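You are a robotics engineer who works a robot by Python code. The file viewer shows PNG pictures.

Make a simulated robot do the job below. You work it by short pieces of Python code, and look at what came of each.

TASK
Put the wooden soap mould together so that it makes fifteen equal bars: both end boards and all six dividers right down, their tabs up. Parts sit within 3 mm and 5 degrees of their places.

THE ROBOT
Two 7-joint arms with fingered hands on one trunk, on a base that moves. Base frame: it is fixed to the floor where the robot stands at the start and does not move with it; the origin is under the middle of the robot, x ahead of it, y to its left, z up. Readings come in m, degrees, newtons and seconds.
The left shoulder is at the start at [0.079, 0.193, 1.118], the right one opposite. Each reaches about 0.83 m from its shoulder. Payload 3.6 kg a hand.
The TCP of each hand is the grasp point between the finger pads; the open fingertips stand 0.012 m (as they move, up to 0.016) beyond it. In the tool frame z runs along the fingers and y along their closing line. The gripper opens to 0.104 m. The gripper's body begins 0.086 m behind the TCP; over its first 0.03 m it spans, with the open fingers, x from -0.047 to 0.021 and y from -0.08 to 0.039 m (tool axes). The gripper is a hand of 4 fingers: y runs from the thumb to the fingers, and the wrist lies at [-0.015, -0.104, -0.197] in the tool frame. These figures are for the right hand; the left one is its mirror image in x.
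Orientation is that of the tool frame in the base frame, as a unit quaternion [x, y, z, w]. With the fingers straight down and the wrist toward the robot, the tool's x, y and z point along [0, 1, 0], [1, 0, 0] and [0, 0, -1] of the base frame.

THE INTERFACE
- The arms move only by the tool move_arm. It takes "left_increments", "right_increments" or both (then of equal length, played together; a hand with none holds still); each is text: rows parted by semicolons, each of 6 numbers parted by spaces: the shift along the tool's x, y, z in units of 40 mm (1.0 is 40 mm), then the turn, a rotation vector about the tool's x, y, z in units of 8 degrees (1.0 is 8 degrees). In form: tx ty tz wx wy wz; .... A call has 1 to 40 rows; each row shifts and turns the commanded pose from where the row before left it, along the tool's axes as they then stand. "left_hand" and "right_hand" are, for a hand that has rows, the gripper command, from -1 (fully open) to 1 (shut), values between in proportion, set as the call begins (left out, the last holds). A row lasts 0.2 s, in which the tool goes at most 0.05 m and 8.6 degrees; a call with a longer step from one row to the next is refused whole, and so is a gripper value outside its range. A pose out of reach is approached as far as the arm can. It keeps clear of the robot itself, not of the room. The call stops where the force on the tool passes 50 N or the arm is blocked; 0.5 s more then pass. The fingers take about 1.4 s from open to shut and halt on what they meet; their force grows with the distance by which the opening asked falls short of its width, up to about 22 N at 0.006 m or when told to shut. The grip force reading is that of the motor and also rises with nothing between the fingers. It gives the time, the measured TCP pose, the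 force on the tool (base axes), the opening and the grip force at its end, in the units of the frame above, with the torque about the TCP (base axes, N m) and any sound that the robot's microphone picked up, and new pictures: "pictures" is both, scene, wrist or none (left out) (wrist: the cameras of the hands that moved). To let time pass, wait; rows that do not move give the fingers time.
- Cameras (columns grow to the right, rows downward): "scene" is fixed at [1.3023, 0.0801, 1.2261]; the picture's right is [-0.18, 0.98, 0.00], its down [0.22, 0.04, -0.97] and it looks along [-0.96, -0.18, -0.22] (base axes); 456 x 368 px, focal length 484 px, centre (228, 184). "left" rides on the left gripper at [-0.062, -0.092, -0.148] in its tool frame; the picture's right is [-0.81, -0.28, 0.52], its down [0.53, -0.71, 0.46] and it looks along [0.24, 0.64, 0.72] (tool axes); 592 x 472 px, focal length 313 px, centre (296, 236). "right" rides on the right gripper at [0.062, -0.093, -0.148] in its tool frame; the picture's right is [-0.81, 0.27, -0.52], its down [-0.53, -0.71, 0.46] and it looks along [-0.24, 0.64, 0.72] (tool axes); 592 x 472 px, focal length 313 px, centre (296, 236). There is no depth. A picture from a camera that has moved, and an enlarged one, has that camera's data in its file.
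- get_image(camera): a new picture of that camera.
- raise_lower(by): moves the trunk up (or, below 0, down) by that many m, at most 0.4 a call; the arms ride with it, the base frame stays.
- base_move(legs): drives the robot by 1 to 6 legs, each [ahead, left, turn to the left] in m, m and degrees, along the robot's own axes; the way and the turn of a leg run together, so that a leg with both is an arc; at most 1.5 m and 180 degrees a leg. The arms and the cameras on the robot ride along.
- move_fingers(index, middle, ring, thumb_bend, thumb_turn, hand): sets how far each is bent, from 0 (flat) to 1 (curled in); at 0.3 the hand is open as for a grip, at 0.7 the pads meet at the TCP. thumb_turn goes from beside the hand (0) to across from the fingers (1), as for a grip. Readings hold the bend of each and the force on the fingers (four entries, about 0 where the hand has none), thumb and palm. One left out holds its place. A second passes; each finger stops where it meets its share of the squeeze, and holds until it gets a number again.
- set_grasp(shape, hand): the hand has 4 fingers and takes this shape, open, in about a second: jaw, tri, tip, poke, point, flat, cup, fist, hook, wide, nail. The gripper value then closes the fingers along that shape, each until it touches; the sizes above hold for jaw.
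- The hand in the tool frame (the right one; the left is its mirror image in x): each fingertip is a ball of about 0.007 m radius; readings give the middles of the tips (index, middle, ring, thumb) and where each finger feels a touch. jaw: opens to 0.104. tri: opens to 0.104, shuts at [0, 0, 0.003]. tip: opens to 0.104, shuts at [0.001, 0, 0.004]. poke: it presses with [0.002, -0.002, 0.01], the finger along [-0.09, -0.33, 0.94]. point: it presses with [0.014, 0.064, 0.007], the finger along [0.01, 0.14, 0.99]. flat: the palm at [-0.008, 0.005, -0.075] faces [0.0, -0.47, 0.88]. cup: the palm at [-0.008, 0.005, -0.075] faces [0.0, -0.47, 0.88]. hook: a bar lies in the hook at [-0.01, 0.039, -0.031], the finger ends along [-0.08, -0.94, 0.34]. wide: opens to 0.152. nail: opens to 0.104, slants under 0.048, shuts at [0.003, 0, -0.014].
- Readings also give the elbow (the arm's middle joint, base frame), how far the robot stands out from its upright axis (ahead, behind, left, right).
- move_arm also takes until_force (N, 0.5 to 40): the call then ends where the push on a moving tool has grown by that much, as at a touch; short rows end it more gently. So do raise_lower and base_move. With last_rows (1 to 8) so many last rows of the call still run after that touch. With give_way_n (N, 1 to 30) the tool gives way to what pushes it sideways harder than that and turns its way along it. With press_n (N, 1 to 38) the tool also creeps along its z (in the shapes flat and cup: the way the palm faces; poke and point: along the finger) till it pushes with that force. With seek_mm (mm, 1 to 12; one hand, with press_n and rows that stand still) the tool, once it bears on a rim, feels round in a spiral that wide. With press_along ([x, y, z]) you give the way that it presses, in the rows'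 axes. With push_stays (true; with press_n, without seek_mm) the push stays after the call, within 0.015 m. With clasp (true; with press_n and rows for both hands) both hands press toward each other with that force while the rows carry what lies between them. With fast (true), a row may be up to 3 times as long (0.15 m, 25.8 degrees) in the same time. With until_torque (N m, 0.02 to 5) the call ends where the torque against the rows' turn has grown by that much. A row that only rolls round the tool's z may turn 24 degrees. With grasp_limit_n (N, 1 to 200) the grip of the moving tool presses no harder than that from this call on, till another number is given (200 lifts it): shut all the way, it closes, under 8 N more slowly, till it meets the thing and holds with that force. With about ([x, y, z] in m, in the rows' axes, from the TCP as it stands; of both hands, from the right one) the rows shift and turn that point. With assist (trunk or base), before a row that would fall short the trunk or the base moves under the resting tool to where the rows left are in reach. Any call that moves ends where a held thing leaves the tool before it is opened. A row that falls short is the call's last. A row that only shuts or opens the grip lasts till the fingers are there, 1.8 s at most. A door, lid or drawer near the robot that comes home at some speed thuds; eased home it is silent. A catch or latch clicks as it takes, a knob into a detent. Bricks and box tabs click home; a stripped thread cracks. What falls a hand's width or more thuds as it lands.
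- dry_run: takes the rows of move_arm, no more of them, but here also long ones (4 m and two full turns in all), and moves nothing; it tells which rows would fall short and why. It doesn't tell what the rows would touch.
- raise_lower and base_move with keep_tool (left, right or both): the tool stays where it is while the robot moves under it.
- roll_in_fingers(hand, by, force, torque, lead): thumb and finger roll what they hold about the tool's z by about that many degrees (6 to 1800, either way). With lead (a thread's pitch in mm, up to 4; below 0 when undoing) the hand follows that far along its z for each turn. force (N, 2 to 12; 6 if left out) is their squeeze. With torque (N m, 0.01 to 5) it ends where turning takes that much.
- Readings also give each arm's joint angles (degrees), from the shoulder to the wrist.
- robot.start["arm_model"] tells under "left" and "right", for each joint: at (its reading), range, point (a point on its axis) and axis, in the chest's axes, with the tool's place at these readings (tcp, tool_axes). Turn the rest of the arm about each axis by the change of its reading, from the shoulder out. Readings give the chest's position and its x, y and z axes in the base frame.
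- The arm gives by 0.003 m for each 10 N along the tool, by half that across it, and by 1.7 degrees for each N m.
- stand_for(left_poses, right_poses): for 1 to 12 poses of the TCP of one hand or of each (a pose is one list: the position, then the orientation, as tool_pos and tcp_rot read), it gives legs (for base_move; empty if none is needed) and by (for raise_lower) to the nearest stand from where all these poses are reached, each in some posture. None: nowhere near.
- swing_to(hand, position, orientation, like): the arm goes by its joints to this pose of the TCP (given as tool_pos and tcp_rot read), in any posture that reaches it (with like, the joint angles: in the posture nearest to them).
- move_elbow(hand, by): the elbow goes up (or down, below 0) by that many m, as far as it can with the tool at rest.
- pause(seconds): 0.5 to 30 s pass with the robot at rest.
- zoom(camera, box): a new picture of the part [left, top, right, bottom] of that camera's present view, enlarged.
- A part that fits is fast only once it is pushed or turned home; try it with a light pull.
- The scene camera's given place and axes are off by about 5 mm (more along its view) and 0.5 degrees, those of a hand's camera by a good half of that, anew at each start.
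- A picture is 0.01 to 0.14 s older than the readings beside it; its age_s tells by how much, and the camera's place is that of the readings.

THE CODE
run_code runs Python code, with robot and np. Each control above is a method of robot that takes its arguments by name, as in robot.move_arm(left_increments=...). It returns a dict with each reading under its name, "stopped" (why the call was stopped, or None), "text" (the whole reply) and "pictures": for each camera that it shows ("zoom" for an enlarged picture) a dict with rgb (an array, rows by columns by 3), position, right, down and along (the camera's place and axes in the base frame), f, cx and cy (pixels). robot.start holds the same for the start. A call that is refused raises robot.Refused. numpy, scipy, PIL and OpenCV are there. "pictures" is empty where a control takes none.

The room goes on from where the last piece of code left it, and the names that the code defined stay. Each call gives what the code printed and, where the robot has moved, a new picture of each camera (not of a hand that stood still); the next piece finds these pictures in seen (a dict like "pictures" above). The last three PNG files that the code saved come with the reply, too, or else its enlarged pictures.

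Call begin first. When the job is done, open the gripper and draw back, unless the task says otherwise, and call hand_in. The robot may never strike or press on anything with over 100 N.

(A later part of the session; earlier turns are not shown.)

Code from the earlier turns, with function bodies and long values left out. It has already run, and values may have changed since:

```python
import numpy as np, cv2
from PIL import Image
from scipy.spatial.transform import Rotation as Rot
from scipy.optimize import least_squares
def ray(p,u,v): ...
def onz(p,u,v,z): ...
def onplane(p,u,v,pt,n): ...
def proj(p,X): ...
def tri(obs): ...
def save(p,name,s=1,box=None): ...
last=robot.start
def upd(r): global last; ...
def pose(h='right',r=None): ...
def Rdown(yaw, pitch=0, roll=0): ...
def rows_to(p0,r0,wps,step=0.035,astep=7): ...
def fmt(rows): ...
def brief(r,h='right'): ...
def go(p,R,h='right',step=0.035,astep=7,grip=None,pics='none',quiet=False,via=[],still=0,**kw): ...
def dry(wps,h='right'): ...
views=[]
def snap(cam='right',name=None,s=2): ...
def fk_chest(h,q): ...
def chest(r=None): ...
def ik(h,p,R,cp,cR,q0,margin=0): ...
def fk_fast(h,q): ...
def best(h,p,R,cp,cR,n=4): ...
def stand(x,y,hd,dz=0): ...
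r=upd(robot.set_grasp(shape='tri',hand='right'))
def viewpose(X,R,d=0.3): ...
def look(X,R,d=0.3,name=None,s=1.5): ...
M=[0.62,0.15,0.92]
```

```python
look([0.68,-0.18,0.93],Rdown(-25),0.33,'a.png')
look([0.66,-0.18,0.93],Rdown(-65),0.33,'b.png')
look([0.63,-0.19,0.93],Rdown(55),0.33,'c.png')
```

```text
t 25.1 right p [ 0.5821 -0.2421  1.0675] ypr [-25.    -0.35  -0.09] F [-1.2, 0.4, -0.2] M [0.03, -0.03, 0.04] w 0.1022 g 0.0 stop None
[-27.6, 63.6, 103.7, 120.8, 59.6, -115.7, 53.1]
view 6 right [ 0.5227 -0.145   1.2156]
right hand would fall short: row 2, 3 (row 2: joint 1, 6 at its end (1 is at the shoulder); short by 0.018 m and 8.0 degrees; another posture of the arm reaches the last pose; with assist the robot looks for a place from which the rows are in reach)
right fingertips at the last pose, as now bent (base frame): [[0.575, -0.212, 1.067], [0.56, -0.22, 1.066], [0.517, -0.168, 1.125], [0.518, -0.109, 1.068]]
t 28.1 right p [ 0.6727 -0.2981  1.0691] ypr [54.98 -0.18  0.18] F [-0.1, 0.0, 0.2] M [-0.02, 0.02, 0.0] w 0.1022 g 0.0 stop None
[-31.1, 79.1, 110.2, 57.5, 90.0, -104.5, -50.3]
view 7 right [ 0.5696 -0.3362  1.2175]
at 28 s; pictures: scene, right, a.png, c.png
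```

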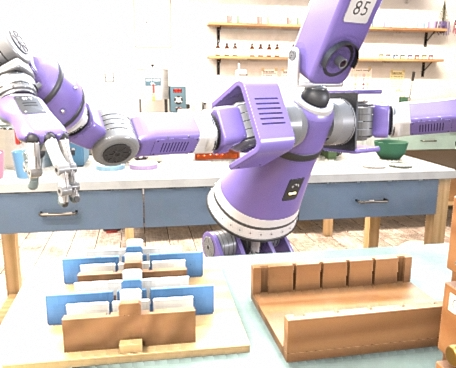

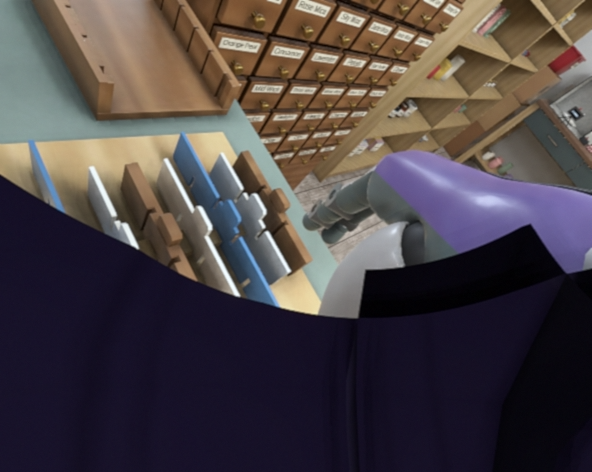

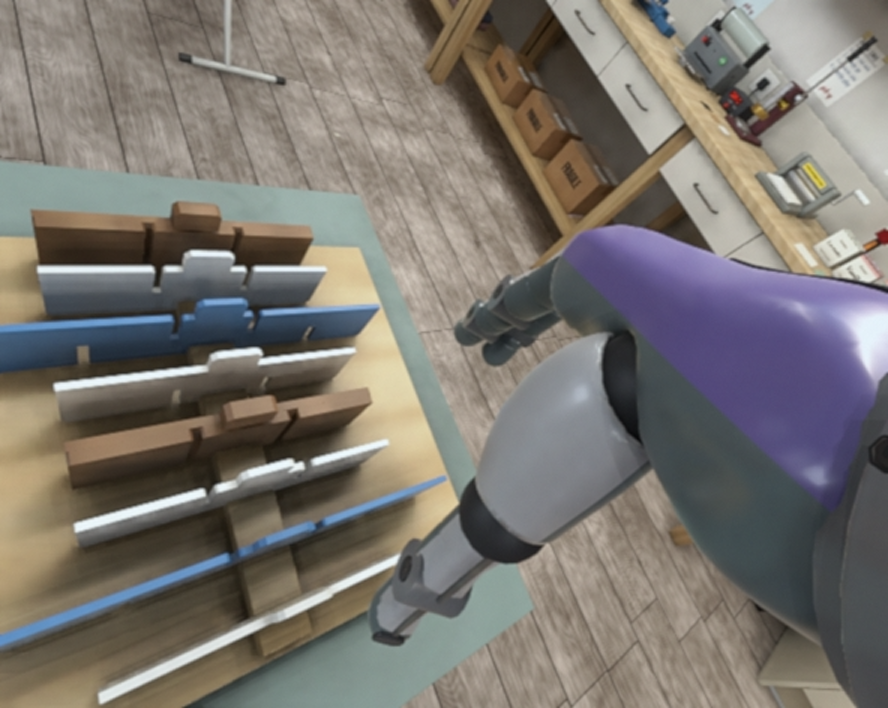

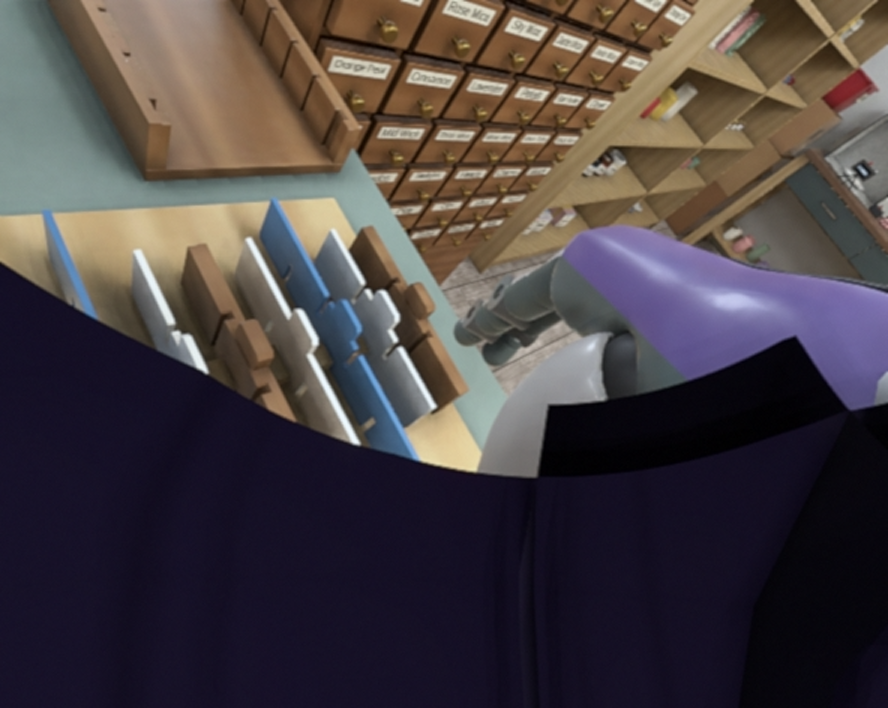

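```python
go([0.62,-0.12,1.09],Rdown(19),still=2)
print(last['right_joint angles'],last['right_elbow'])
snap('right')
V=views
def o(i,u,v,s=1.5): return (V[i],(u+0.5)/s-0.0,(v+0.5)/s-0.0)
# far wall left end top outer / inner corner
print('far-left outer',tri([o(0,97,98),o(1,320,162),o(2,441,267)]))
print('far-left inner',tri([o(0,79,108),o(1,301,161),o(2,424,260)]))
print('far-left inner bottom',tri([o(0,80,170),o(1,285,202),o(2,399,291)]))
print('near-left inner',tri([o(1,7,126),o(2,233,131)]))
print('near-left inner bottom',tri([o(1,21,187),o(2,222,179)]))
print('far-right outer',tri([o(2,287,681),o(3,392,213),o(7,361,128)]))
print('near-right outer',tri([o(0,372,618),o(3,488,441),o(7,150,124)]))
print('near-right inner',tri([o(3,480,419),o(7,171,123),o(1,117,702)]))
```

```text
t 29.8 right p [ 0.618  -0.1188  1.0882] ypr [18.96 -0.21  0.29] F [0.2, 0.1, -0.8] M [-0.01, 0.03, 0.0] w 0.1022 g 0.1 stop None
[-32.0, 74.7, 103.0, 113.1, 78.8, -96.3, 28.1] [0.3722, -0.3372, 1.1031]
view 8 right [ 0.5103 -0.0905  1.2365]
far-left outer (array([0.6551, 0.3086, 0.9477]), [array([-0.2, -1.4]), array([-0.1, -0.4]), array([-0.9,  0.8])])
far-left inner (array([0.6423, 0.3042, 0.9455]), [array([-0.1, -0. ]), array([0.2, 0.1]), array([-0.1, -0. ])])
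far-left inner bottom (array([0.6421, 0.3058, 0.8997]), [array([-0.3, -2.3]), array([-0.6,  0.8]), array([-0.6,  0.4])])
near-left inner (array([0.4936, 0.252 , 0.9422]), [array([ 0., -1.]), array([-0.5,  0.6])])
near-left inner bottom (array([0.4945, 0.2519, 0.8978]), [array([ 0. , -0.5]), array([-0.3,  0.3])])
far-right outer (array([0.7545, 0.0555, 0.9462]), [array([-2.9,  3.5]), array([-1. , -2.8]), array([-1.7,  0.1])])
near-right outer (array([ 0.5772, -0.0083,  0.9414]), [array([ 7.8, -3. ]), array([-3.6, -1.4]), array([-7. , -1.1])])
near-right inner (array([ 0.5935, -0.0064,  0.9445]), [array([-0.1, -3.4]), array([-2.9,  0.6]), array([-1. , -0.4])])
at 30 s; pictures: scene, right
```

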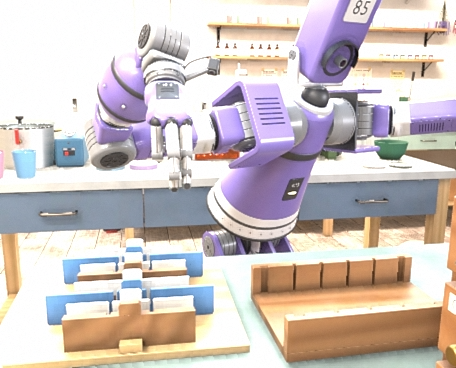

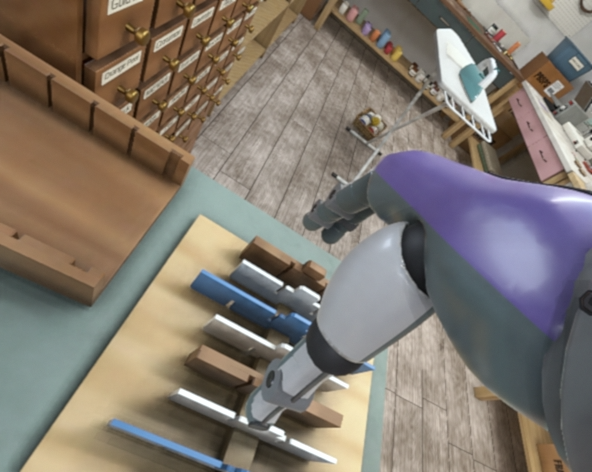

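```python
def camR(p): return np.array([p['right'],p['down'],p['along']]).T
for p in V:
    t,R=p['tcp'];print(R.inv().apply(p['position']-t),(R.inv()*Rot.from_matrix(camR(p))).as_rotvec(degrees=True))
# hand mask
mask=np.full((472,592),255,np.uint8)
cv2.fillPoly(mask,[np.array([(295,215),(375,140),(600,170),(600,480),(520,480),(430,330),(320,420),(260,440),(235,410),(310,300),(315,250)])],0)
sift=cv2.SIFT_create(contrastThreshold=0.02)
def feats(p):
    g=cv2.cvtColor(cv2.resize(p['rgb'],None,fx=2,fy=2,interpolation=cv2.INTER_CUBIC),cv2.COLOR_RGB2GRAY)
    k,d=sift.detectAndCompute(g,cv2.resize(mask,None,fx=2,fy=2))
    return (np.array([x.pt for x in k])-0.25+0.5)/2,d
F=[feats(p) for p in V]
bf=cv2.BFMatcher()
def epi(p,q,a,b):
    d1=np.c_[(a[:,0]-p['cx'])/p['f'],(a[:,1]-p['cy'])/p['f'],np.ones(len(a))]@camR(p).T
    d2=np.c_[(b[:,0]-q['cx'])/q['f'],(b[:,1]-q['cy'])/q['f'],np.ones(len(a))]@camR(q).T
    t=q['position']-p['position']
    n1=np.cross(t,d1);n2=np.cross(t,d2)
    return np.sum(n1*d2,1)/np.sqrt((np.sum(n1**2,1)+np.sum(n2**2,1)))*p['f']
MT={}
for i in range(len(V)):
    for j in range(i+1,len(V)):
        m=[x for x,y in bf.knnMatch(F[i][1],F[j][1],k=2) if x.distance<0.7*y.distance]
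        if len(m)<8: continue
        a_=F[i][0][[x.queryIdx for x in m]];b_=F[j][0][[x.trainIdx for x in m]]
        e=epi(V[i],V[j],a_,b_);ok=np.abs(e)<5
        if ok.sum()>8:
            MT[i,j]=(a_[ok],b_[ok]);print(i,j,len(m),ok.sum(),np.round(np.median(e[ok]),2),np.round(np.std(e[ok]),2))
```

```text
[ 0.0619 -0.0914 -0.1477] [-33.4261  48.0959 142.4281]
[ 0.0626 -0.0922 -0.1497] [-33.3659  48.3005 142.3209]
[ 0.0631 -0.0912 -0.1489] [-33.304   48.2921 142.6278]
[ 0.0633 -0.092  -0.1473] [-33.6196  48.184  142.2216]
[ 0.0627 -0.0917 -0.1467] [-33.5393  48.2112 142.5119]
[ 0.0624 -0.0914 -0.1473] [-33.4732  48.3801 142.5178]
[ 0.0627 -0.094  -0.1488] [-33.4098  48.3935 142.5973]
[ 0.063  -0.0899 -0.1485] [-33.2245  48.283  142.5571]
[ 0.0625 -0.0921 -0.1483] [-33.4335  48.2303 142.4518]
0 3 37 24 0.01 0.72
0 4 231 220 0.06 0.78
0 5 326 318 0.62 0.42
0 6 28 9 0.39 0.22
0 8 406 399 -0.1 0.36
1 3 53 38 -0.33 0.32
1 4 32 17 0.7 0.16
1 5 76 63 1.18 0.97
1 6 71 66 1.14 0.15
1 8 55 33 0.23 1.26
3 5 36 27 0.58 0.29
3 6 455 433 0.25 0.43
3 8 37 22 -0.14 0.2
4 5 683 663 -0.2 0.55
4 6 49 22 -0.41 1.07
4 7 33 14 1.38 2.44
4 8 410 384 0.48 0.4
5 6 96 77 0.26 0.63
5 7 82 55 -0.52 0.95
5 8 646 617 0.87 0.44
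6 8 74 51 0.65 1.05
7 8 33 19 1.42 1.46
at 30 s; pictures: none, as the robot has not moved
```

```python
import os; print(os.cpu_count())
NOM_t=np.array([0.0626,-0.0918,-0.148]);NOM_R=Rot.from_rotvec([-33.42,48.26,142.47],degrees=True)
def basepose(p):
    # average of the two noisy reports of the camera pose
    if p.get('tcp') is None: return np.array(p['position']),Rot.from_matrix(camR(p))
    t,R=p['tcp'];p2=t+R.apply(NOM_t);R2=R*NOM_R;R1=Rot.from_matrix(camR(p))
    return (p2+p['position'])/2,R1*Rot.from_rotvec((R1.inv()*R2).as_rotvec()/2)
def corrected(p,mount,noise=np.zeros(6)):
    t,R=p['_b'] if '_b' in p else p.setdefault('_b',basepose(p))
    t=t+R.apply(mount[:3]*1e-3)+noise[:3]*1e-3
    R=(R*Rot.from_rotvec(mount[3:]+noise[3:],degrees=True)).as_matrix()
    q=dict(p);q.update(position=t,right=R[:,0],down=R[:,1],along=R[:,2]);return q
# model: boxes + edges
def frame(x,y,z,yaw):
    return np.array([x,y,z]),Rot.from_euler('z',yaw,degrees=True).as_matrix()
# mould frame: X across (away from the robot), Y along (to the left), Z up from the wall top
MP=dict(x=0.6177,y=0.1515,z=0.9445,yaw=20.0,L=0.136,W=0.079,T=0.015,H=0.045,B=0.012,pitch=0.048,e=0.1235,gw=0.006,ew=0.013,gd=0.006)
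def mould_geom(m):
    segs=[];boxes=[]
    L,W,T,H,B=m['L'],m['W'],m['T'],m['H'],m['B']
    G=[(-m['e'],m['ew'])]+[(k*m['pitch'],m['gw']) for k in(-1.5,-.5,.5,1.5)]+[(m['e'],m['ew'])]
    boxes.append(([-W-T,-L,-H-B],[W+T,L,-H]))
    for s in(-1,1):
        segs+=[([s*(W+T),-L,0],[s*(W+T),L,0],'out')]
        ys=[-L]+[v for c,w in G for v in(c-w/2,c+w/2)]+[L]
        boxes.append(([min(s*(W+m['gd']),s*(W+T)),-L,-H],[max(s*(W+m['gd']),s*(W+T)),L,0]))
        for i in range(0,len(ys),2):
            segs.append(([s*W,ys[i],0],[s*W,ys[i+1],0],'in'))
            boxes.append(([min(s*W,s*(W+T)),ys[i],-H],[max(s*W,s*(W+T)),ys[i+1],0]))
        for y in ys[1:-1]: segs.append(([s*W,y,-0.007],[s*W,y,-H],'g'))
        for c,w in G: segs.append(([s*(W+m['gd']),c-w/2,0],[s*(W+m['gd']),c+w/2,0],'gb'))
        for e in(-1,1):
            segs+=[([s*W,e*L,0],[s*(W+T),e*L,0],'end'),([s*W,e*L,0],[s*W,e*L,-H],'end'),([s*(W+T),e*L,0],[s*(W+T),e*L,-H-B],'end')]
        segs.append(([s*(W+T),-L,-H-B],[s*(W+T),L,-H-B],'bot'))
        segs.append(([-W,s*L,-H],[W,s*L,-H],'floor'))
        segs.append(([-W-T,s*L,-H-B],[W+T,s*L,-H-B],'bot'))
    t,R=frame(m['x'],m['y'],m['z'],m['yaw'])
    return dict(t=t,R=R,segs=segs,boxes=boxes)
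def hidden(cam,X,geoms,eps=0.0003):
    out=np.zeros(len(X),bool)
    for g in geoms:
        o_=(cam-g['t'])@g['R'];d=(X-g['t'])@g['R']-o_
        d=np.where(np.abs(d)<1e-9,1e-9,d)
        for lo,hi in g['boxes']:
            t1=(np.array(lo)+eps-o_)/d;t2=(np.array(hi)-eps-o_)/d
            tn=np.minimum(t1,t2).max(1);tf=np.maximum(t1,t2).min(1)
            out|=(tn<tf)&(tn<1)&(tf>0)
    return out
def overlay(p,geoms,name=None,s=2,box=None,occl=None,col=(255,0,0),ds=0.0015):
    im=p['rgb'];box=box or (0,0,im.shape[1],im.shape[0])
    im=cv2.resize(np.ascontiguousarray(im[box[1]:box[3],box[0]:box[2]]),None,fx=s,fy=s,interpolation=cv2.INTER_CUBIC)
    for g in geoms:
        X=np.vstack([np.linspace(a,b,max(2,int(np.linalg.norm(np.subtract(a,b))/ds))) for a,b,_ in g['segs']])@g['R'].T+g['t']
        X=X[~hidden(p['position'],X,occl or geoms)];X=X[(X-p['position'])@p['along']>0.02]
        uv=((proj(p,X)-box[:2])*s-0.5).round().astype(int)
        for u,v in uv:
            if 0<=u<im.shape[1] and 0<=v<im.shape[0]: im[v:v+2,u:u+2]=g.get('col',col)
    if name: Image.fromarray(im).save(name)
    return im
def epi_res(C):
    out=[]
    for (i,j),(a_,b_) in MT.items():
        k=np.linspace(0,len(a_)-1,min(len(a_),60)).astype(int)
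        out.append(epi(C[i],C[j],a_[k],b_[k])/0.3)
    return np.concatenate(out)
n=len(V)
def res0(x):
    C=[corrected(V[i],x[:6],x[6+6*i:12+6*i]) for i in range(n)]
    e=epi_res(C);e=np.sign(e)*np.sqrt(np.log1p(e**2))
    return np.r_[e,x[:3]/2.5,x[3:6]/0.3,(x[6:].reshape(-1,6)/[.45,.45,.45,.07,.07,.07]).ravel()]
sol=least_squares(res0,np.zeros(6+6*n));print(sol.x.reshape(-1,6))
C=[corrected(V[i],sol.x[:6],sol.x[6+6*i:12+6*i]) for i in range(n)]
print(np.median(np.abs(epi_res(C)))*0.3)
g=mould_geom(MP)
overlay(C[0],[g],'a.png',3,(0,50,330,430));overlay(C[1],[g],'b.png',2.5,(0,70,330,472));overlay(C[2],[g],'c.png',2.5,(0,70,330,472))
```

```text
2
[[-1.5193 -0.8709 -0.657  -0.0255 -0.0825 -0.2963]
 [ 0.0608 -0.0242  0.0321 -0.0092 -0.0677  0.0278]
 [ 0.0384  0.1002  0.044   0.034   0.005  -0.0278]
 [-0.      0.      0.     -0.      0.     -0.    ]
 [ 0.0753 -0.0046 -0.0574  0.0226  0.0016 -0.0489]
 [ 0.3121 -0.1463  0.248  -0.0263  0.0137  0.0115]
 [-0.3469  0.1555 -0.2989 -0.0351 -0.0441 -0.0065]
 [-0.023   0.0255 -0.1416 -0.0045  0.0025  0.0843]
 [-0.0933 -0.126  -0.0824  0.0093 -0.011  -0.027 ]
 [-0.0234  0.0198  0.2561  0.0079  0.0955 -0.0294]]
0.10303546980271024
at 30 s; pictures: a.png, b.png, c.png
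```

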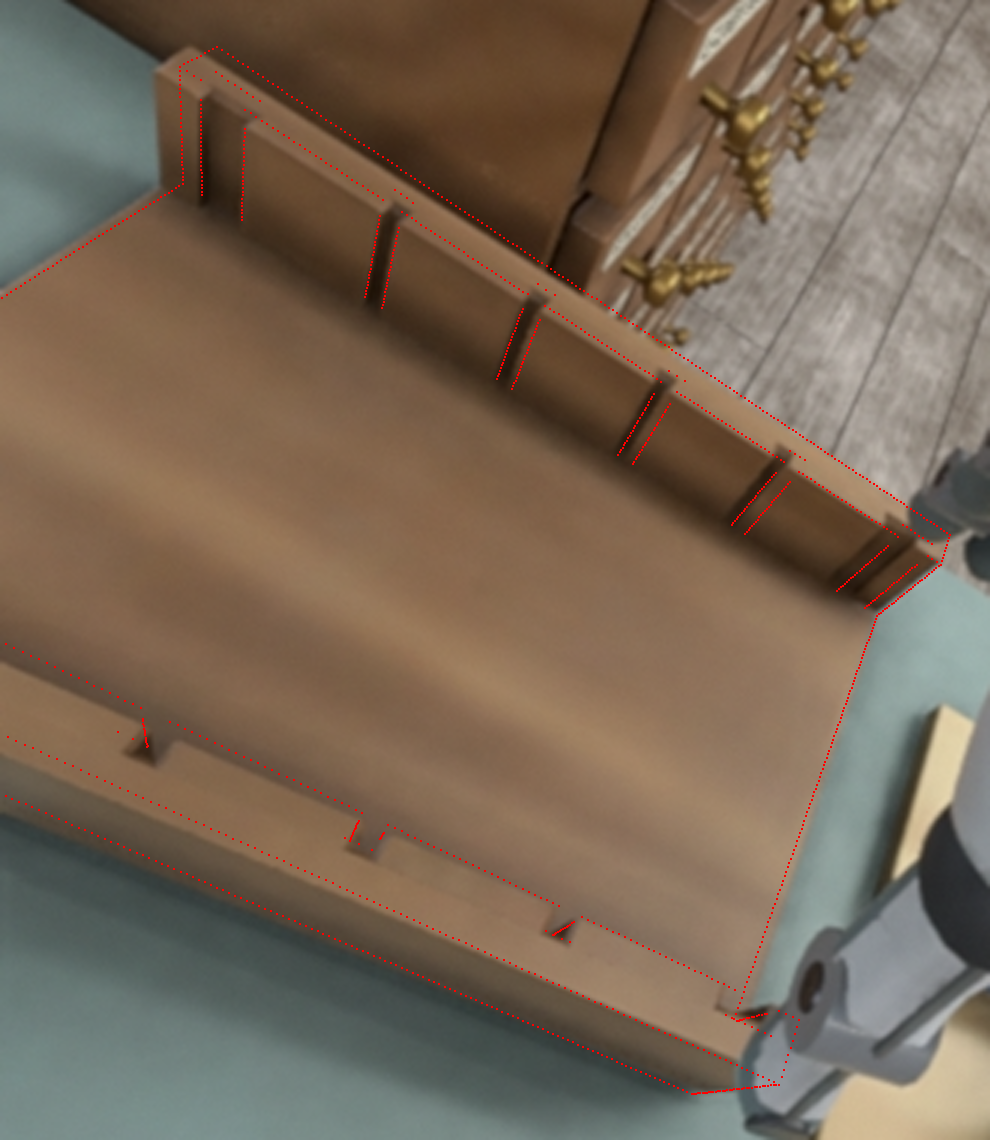

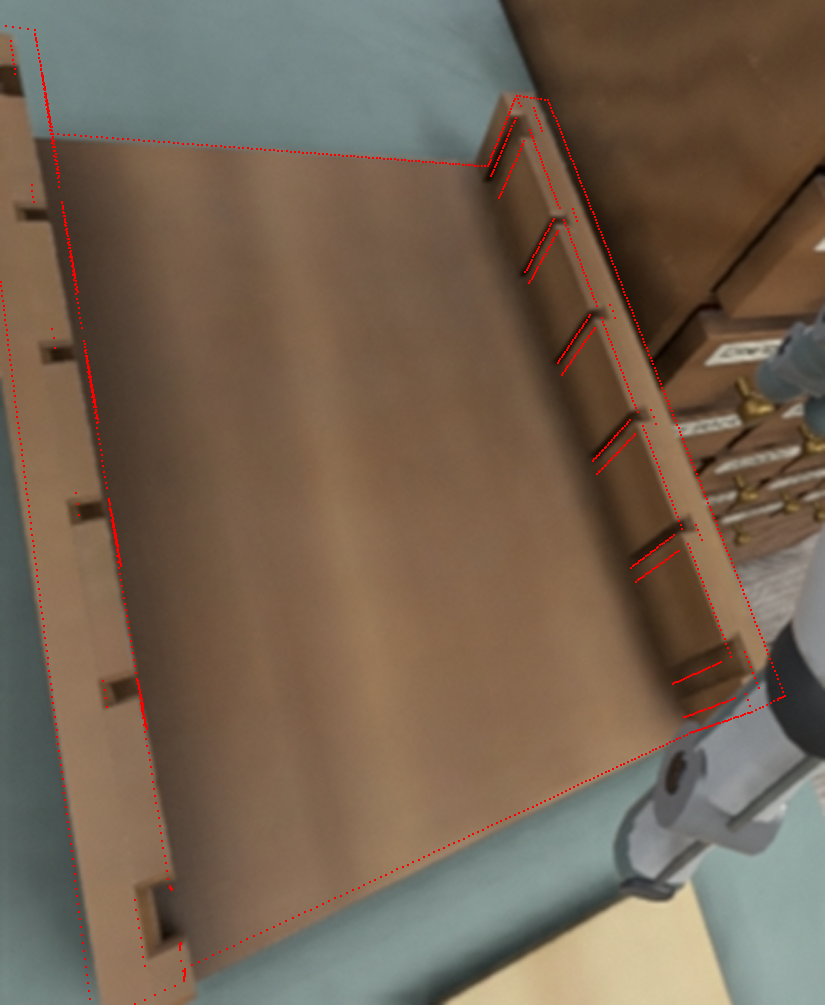

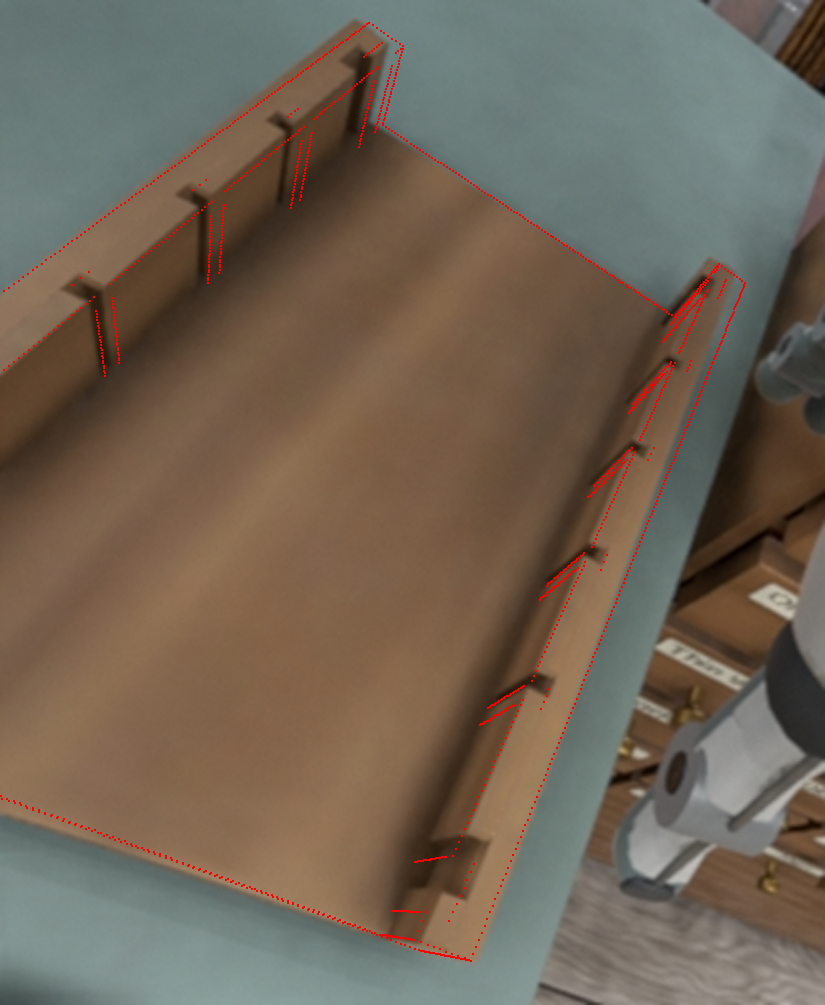

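```python
from scipy.ndimage import map_coordinates,gaussian_filter
MP['ch']=0.0015
def mpt(m,k):
    W,L,T,H,B=m['W'],m['L'],m['T'],m['H'],m['B']
    if k[0]=='c':
        _,s,e,oi,zz=k;return [s*(W+T*oi),e*L,[0,-H,-H-B][zz]]
    _,s,gi,side=k
    c=[-m['e'],-1.5*m['pitch'],-.5*m['pitch'],.5*m['pitch'],1.5*m['pitch'],m['e']][gi];w=(m['ew'] if gi in(0,5) else m['gw'])/2+m['ch']
    return [s*(W+m['gd']),c+side*w,0]
OB=[]
def add(vi,s,bx,L_):
    for k,(u,v) in L_: OB.append((vi,k,(u+.5)/s+bx[0],(v+.5)/s+bx[1]))
add(0,3,(0,50),[(('c',1,1,1,0),(191,45)),(('c',1,1,0,0),(155,65)),(('c',1,1,0,1),(160,187)),(('c',1,-1,0,1),(877,615)),(('g',-1,3,1),(123,750)),(('g',-1,3,-1),(157,766)),(('g',-1,2,1),(343,847)),(('g',-1,2,-1),(374,861)),(('g',-1,1,1),(543,931)),(('g',-1,1,-1),(566,943)),(('g',-1,0,1),(715,1008)),(('c',-1,-1,1,2),(700,1095))])
add(1,2.5,(0,70),[(('c',1,1,0,0),(503,92)),(('c',1,1,0,1),(479,166)),(('g',-1,4,1),(15,206)),(('g',-1,4,-1),(18,222)),(('g',-1,3,1),(39,344)),(('g',-1,3,-1),(43,364)),(('g',-1,2,1),(67,501)),(('g',-1,2,-1),(71,523)),(('g',-1,1,1),(99,681)),(('g',-1,1,-1),(105,708)),(('g',-1,0,1),(135,884)),(('g',-1,0,-1),(149,957)),(('c',-1,-1,0,0),(197,998))])
add(2,2.5,(0,70),[(('c',-1,1,1,0),(358,18)),(('c',-1,1,0,0),(388,44)),(('c',-1,1,0,1),(370,123)),(('c',1,1,0,0),(708,257)),(('c',1,1,1,0),(735,269)),(('c',1,-1,1,0),(478,961)),(('c',1,-1,0,0),(419,942)),(('g',-1,5,-1),(340,62)),(('g',-1,4,-1),(266,120)),(('g',-1,4,1),(281,110)),(('g',-1,3,-1),(176,194)),(('g',-1,3,1),(191,182)),(('g',-1,2,-1),(62,287)),(('g',-1,2,1),(82,273)),(('g',1,0,1),(490,841)),(('g',1,0,-1),(467,898)),(('g',1,1,1),(556,677)),(('g',1,1,-1),(550,694)),(('g',1,2,1),(607,547)),(('g',1,2,-1),(601,563))])
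MK=list(MP.keys())
def mvec(m): return np.array([m[k]*(1 if k=='yaw' else 1000) for k in MK])
def mdic(x): return {k:float(v*(1 if k=='yaw' else .001)) for k,v in zip(MK,x)}
m0=mvec(MP);nm=len(MK)
def pts_res(m,C):
    t,R=frame(m['x'],m['y'],m['z'],m['yaw'])
    return np.concatenate([(proj(C[vi],t+R@mpt(m,k))-[u,v]) for vi,k,u,v in OB])
def res1(x):
    c=x[nm:];m=mdic(x[:nm])
    C=[corrected(V[i],c[:6],c[6+6*i:12+6*i]) for i in range(n)]
    return np.r_[res0(c),pts_res(m,C)/0.6,(x[:nm]-m0)/5]
s1=least_squares(res1,np.r_[m0,sol.x]);cx_=s1.x[nm:]
MP=mdic(s1.x[:nm]);print({k:round(v,4) for k,v in MP.items()});print(cx_.reshape(-1,6))
C=[corrected(V[i],cx_[:6],cx_[6+6*i:12+6*i]) for i in range(n)]
print(np.std(pts_res(MP,C)),np.sqrt(np.diag(np.linalg.inv(s1.jac.T@s1.jac)))[:nm+6])
g=mould_geom(MP)
overlay(C[3],[g],'a.png',3,(0,100,340,430));overlay(C[4],[g],'b.png',3,(0,0,330,472));overlay(C[5],[g],'c.png',3,(0,90,330,472))
```

```text
{'x': 0.6164, 'y': 0.1506, 'z': 0.9436, 'yaw': 21.3848, 'L': 0.1379, 'W': 0.0792, 'T': 0.0148, 'H': 0.0462, 'B': 0.0156, 'pitch': 0.046, 'e': 0.119, 'gw': 0.0053, 'ew': 0.0132, 'gd': 0.0065, 'ch': 0.0006}
[[-1.5002 -0.9075 -0.9205  0.0056 -0.1026 -0.3051]
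 [ 0.1369 -0.0488 -0.5097 -0.0147 -0.057   0.0246]
 [ 0.0658  0.3074  0.4597  0.0583  0.0077 -0.0133]
 [ 0.0235 -0.1979  0.2354  0.026   0.016   0.0219]
 [-0.007   0.0062 -0.0999  0.0091 -0.01   -0.0597]
 [ 0.2865 -0.1672  0.2195 -0.0306  0.0097  0.0072]
 [-0.3247  0.2103 -0.3005 -0.0399 -0.0485 -0.0114]
 [-0.0672 -0.0231 -0.1912 -0.0192 -0.0065  0.0749]
 [-0.0643 -0.1054 -0.059   0.0106 -0.0091 -0.028 ]
 [-0.0388  0.0255  0.2528  0.0008  0.0921 -0.0327]]
0.5458188312089692 [0.4098 0.4819 2.3971 0.1018 0.6197 0.3846 0.2983 0.5531 1.5184 0.2227 0.5448 3.3374 3.3384 0.1932 1.6685 1.2151 1.1002 1.6856 0.0664 0.0659 0.0712]
at 30 s; pictures: a.png, b.png, c.png
```

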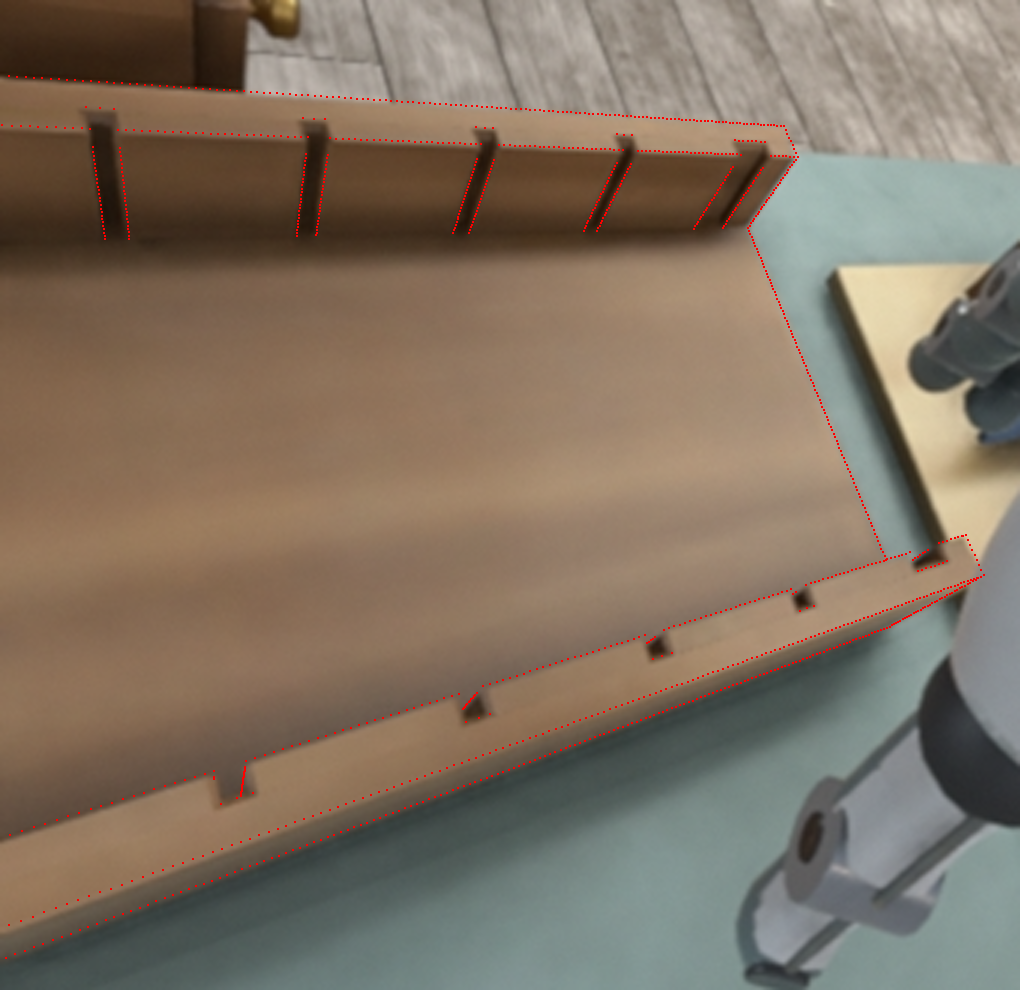

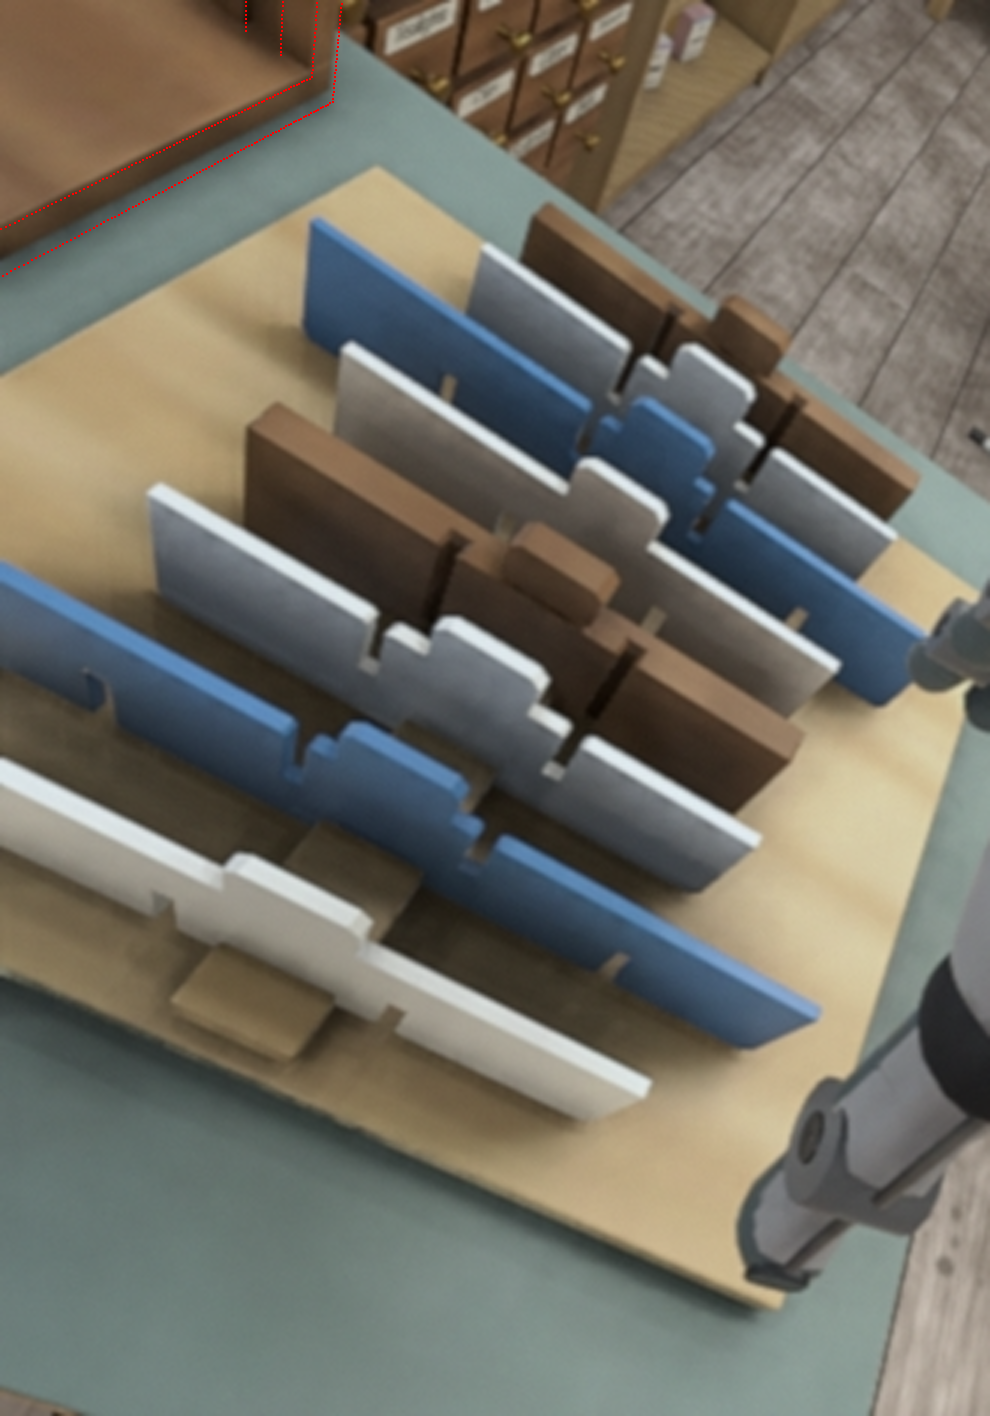

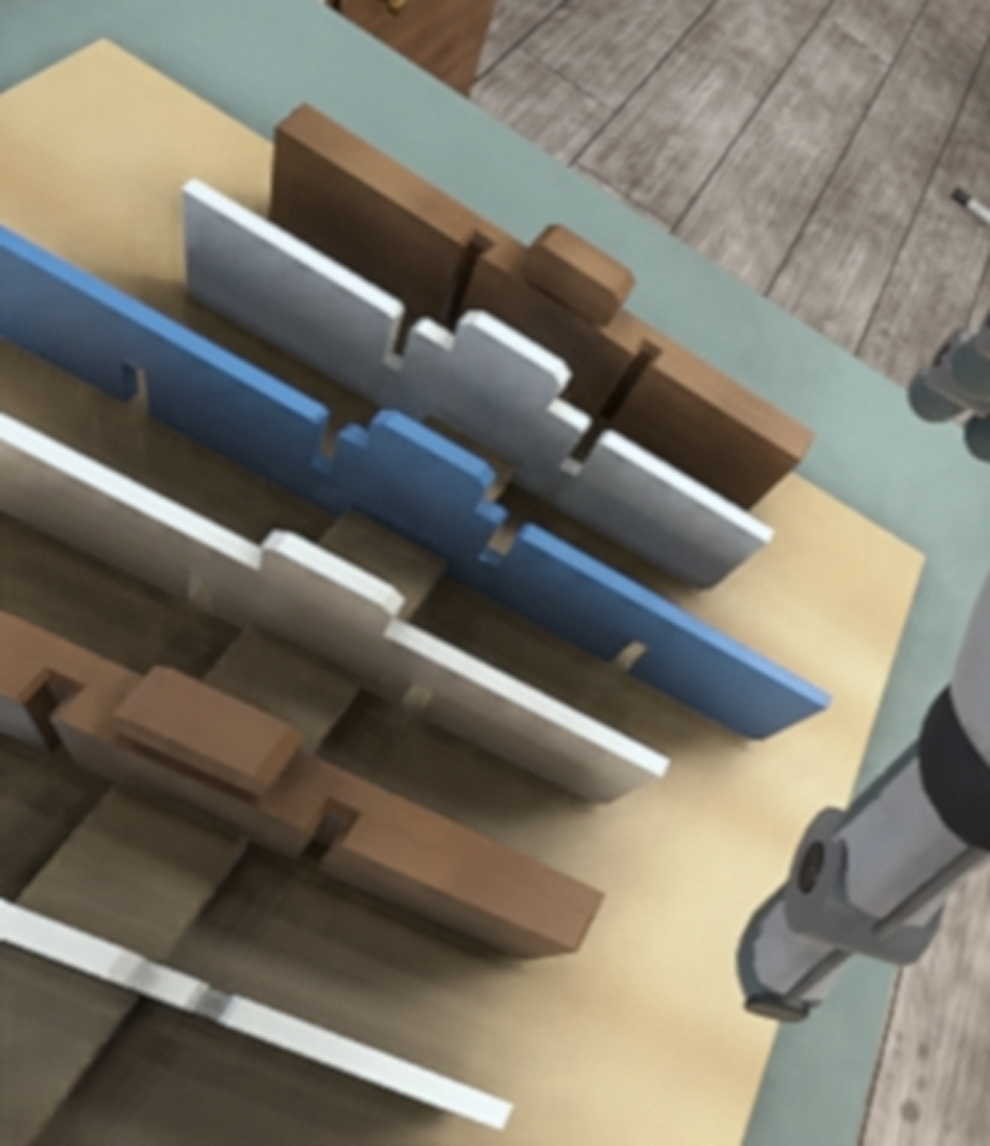

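```python
KIND=['w','b','g','e','w','b','g','e']
PD=dict(ls=0.084,ll=0.117,le=0.084,t=0.004,te=0.012,h=0.042,he=0.046,tw=0.016,th=0.015,sy=0.027,pitch=0.046,sw=0.005)
def pdims(k,d):
    return (d['le'] if k=='e' else d['ll'] if k=='b' else d['ls']),(d['te'] if k=='e' else d['t'])/2,(d['he'] if k=='e' else d['h'])
def part_geom(k,t,R,d=None):
    # part frame: X normal (grooves of an end board face -X), Y along, Z up, origin on the top edge's middle
    d=d or PD;l,ht,h=pdims(k,d);tw,th=d['tw'],d['th'];c=0.003;sw=d['sw']/2;sh=h/2
    up={'g':[-d['sy'],d['sy']],'b':[-d['pitch']/2,d['pitch']/2]}.get(k,[]);dn={'w':[-d['sy'],d['sy']],'b':[-1.5*d['pitch'],1.5*d['pitch']]}.get(k,[])
    segs=[]
    def S(y0,z0,y1,z1,tag):
        for s in(-1,1): segs.append(([s*ht,y0,z0],[s*ht,y1,z1],tag))
    for s in(-1,1):
        if up or k=='e':
            y=up[1] if up else d['sy'];S(s*(y+sw+0.002),0,s*l,0,'top')
        else: S(s*tw,0,s*l,0,'top')
        S(s*l,0,s*l,-h+c,'end');segs.append(([-ht,s*l,0],[ht,s*l,0],'endtop'))
        S(s*tw,0,s*tw,th-c,'tabside')
    S(-tw+c,th,tw-c,th,'tabtop')
    ys=[-l+c]+[v for y in dn for v in(y-sw-.002,y+sw+.002)]+[l-c]
    for i in range(0,len(ys),2): S(ys[i],-h,ys[i+1],-h,'bot')
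    for y in up:
        S(y-sw,-0.003,y-sw,-sh,'slot');S(y+sw,-0.003,y+sw,-sh,'slot');S(y-sw,-sh,y+sw,-sh,'slotb')
    for y in dn:
        S(y-sw,-h+0.003,y-sw,-sh,'slot');S(y+sw,-h+0.003,y+sw,-sh,'slot');S(y-sw,-sh,y+sw,-sh,'slotb')
    if k=='e':
        for y in(-d['sy'],d['sy']):
            for s in(-1,1): segs.append(([-ht,y+s*sw,-0.003],[-ht,y+s*sw,-h],'slot'))
    return dict(t=np.array(t),R=R,segs=segs,boxes=[([-ht,-l,-h],[ht,l,0]),([-ht,-tw,0],[ht,tw,th])],kind=k)
PO=[]
def addp(vi,s,bx,L_):
    for k,(u,v) in L_: PO.append((vi,k,(u+.5)/s+bx[0],(v+.5)/s+bx[1]))
N,Fa=-1,1;Le,Ri=1,-1
addp(4,3,(0,0),[((0,N,Ri),(642,1096)),((0,Fa,Ri),(652,1082)),((1,N,Ri),(813,1025)),((1,Fa,Ri),(822,1012)),((2,N,Le),(148,493)),((2,Fa,Le),(160,483)),((2,N,Ri),(754,847)),((2,Fa,Ri),(762,837)),((3,N,Le),(247,426)),((3,Fa,Le),(279,402)),((3,N,Ri),(787,763)),((3,Fa,Ri),(804,736)),((4,N,Le),(342,349)),((4,Fa,Le),(352,340)),((4,N,Ri),(835,672)),((4,Fa,Ri),(841,663)),((5,N,Le),(311,224)),((5,Fa,Le),(319,217)),((6,N,Le),(481,249)),((6,Fa,Le),(488,242)),((6,N,Ri),(891,543)),((6,Fa,Ri),(897,535)),((7,N,Le),(531,218)),((7,Fa,Le),(550,202)),((7,N,Ri),(910,492)),((7,Fa,Ri),(919,475))])
addp(5,3,(0,90),[((2,N,Ri),(503,1129)),((2,Fa,Ri),(513,1107)),((3,N,Ri),(579,946)),((3,Fa,Ri),(604,897)),((4,N,Ri),(662,778)),((4,Fa,Ri),(669,763)),((5,N,Ri),(824,711)),((5,Fa,Ri),(831,699)),((6,N,Le),(182,188)),((6,Fa,Le),(194,179)),((6,N,Ri),(767,544)),((6,Fa,Ri),(774,534)),((7,N,Le),(275,125)),((7,Fa,Le),(304,103)),((7,N,Ri),(802,459)),((7,Fa,Ri),(815,434))])
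addp(6,1.5,(0,0),[((7,Fa,Le),(32,209)),((7,Fa,Ri),(310,226)),((6,Fa,Le),(38,266)),((6,Fa,Ri),(326,268)),((5,Fa,Ri),(377,306)),((4,Fa,Le),(54,383)),((4,Fa,Ri),(355,348)),((3,Fa,Le),(66,442)),((3,Fa,Ri),(367,389)),((2,Fa,Le),(75,524)),((2,Fa,Ri),(387,440)),((1,Fa,Ri),(444,477)),((0,Fa,Le),(99,692))])
addp(7,1.5,(0,0),[((1,N,Le),(43,212)),((1,Fa,Le),(51,211)),((2,N,Le),(132,251)),((2,Fa,Le),(141,250)),((3,N,Le),(187,248)),((3,Fa,Le),(206,244)),((4,N,Le),(244,240)),((4,Fa,Le),(252,238)),((5,N,Le),(270,200)),((5,Fa,Le),(276,199)),((6,N,Le),(329,231)),((6,Fa,Le),(335,230)),((7,N,Le),(360,229)),((7,Fa,Le),(373,226))])
PK=list(PD.keys());pd0=np.array([PD[k]*1000 for k in PK])
def unpack(x):
    d={k:float(v/1000) for k,v in zip(PK,x[:len(PK)])};y=x[len(PK):]
    zb=y[0]/1000;P_=y[1:].reshape(8,3)
    return d,[frame(P_[i,0]/1000,P_[i,1]/1000,zb+pdims(KIND[i],d)[2],P_[i,2]) for i in range(8)]
def part_res(x,C):
    d,Fm=unpack(x);out=[]
    for vi,(i,sx,sy),u,v in PO:
        l,ht,h=pdims(KIND[i],d);out.append(proj(C[vi],Fm[i][0]+Fm[i][1]@[sx*ht,sy*l,0])-[u,v])
    return np.concatenate(out)
x0=np.r_[pd0,898,np.array([[540+33*i,-225+12*i,20] for i in range(8)]).ravel()]
s2=least_squares(lambda x:np.r_[part_res(x,C)/0.5,(x[:len(PK)]-pd0)/5],x0)
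PD,Fm=unpack(s2.x);print({k:round(v,4) for k,v in PD.items()},s2.x[len(PK)]);print(s2.x[len(PK)+1:].reshape(8,3),np.std(part_res(s2.x,C)))
G=[part_geom(KIND[i],*Fm[i]) for i in range(8)]
overlay(C[4],G,'a.png',3,(0,50,330,420));overlay(C[5],G,'b.png',3,(0,90,330,472));overlay(C[6],G,'c.png',3,(0,120,330,472))
```

```text
{'ls': 0.0835, 'll': 0.1167, 'le': 0.0827, 't': 0.004, 'te': 0.0114, 'h': 0.0445, 'he': 0.0435, 'tw': 0.016, 'th': 0.015, 'sy': 0.027, 'pitch': 0.046, 'sw': 0.005} 896.1357202956796
[[ 535.9613 -224.2512   19.4303]
 [ 568.4957 -213.2595   19.1235]
 [ 601.6646 -201.1528   19.4425]
 [ 634.9321 -189.3509   19.3664]
 [ 667.8286 -177.6891   19.301 ]
 [ 700.084  -166.2753   19.361 ]
 [ 733.534  -154.3935   19.2069]
 [ 767.2551 -142.2201   19.5615]] 0.5260215383775788
at 30 s; pictures: a.png, b.png, c.png
```

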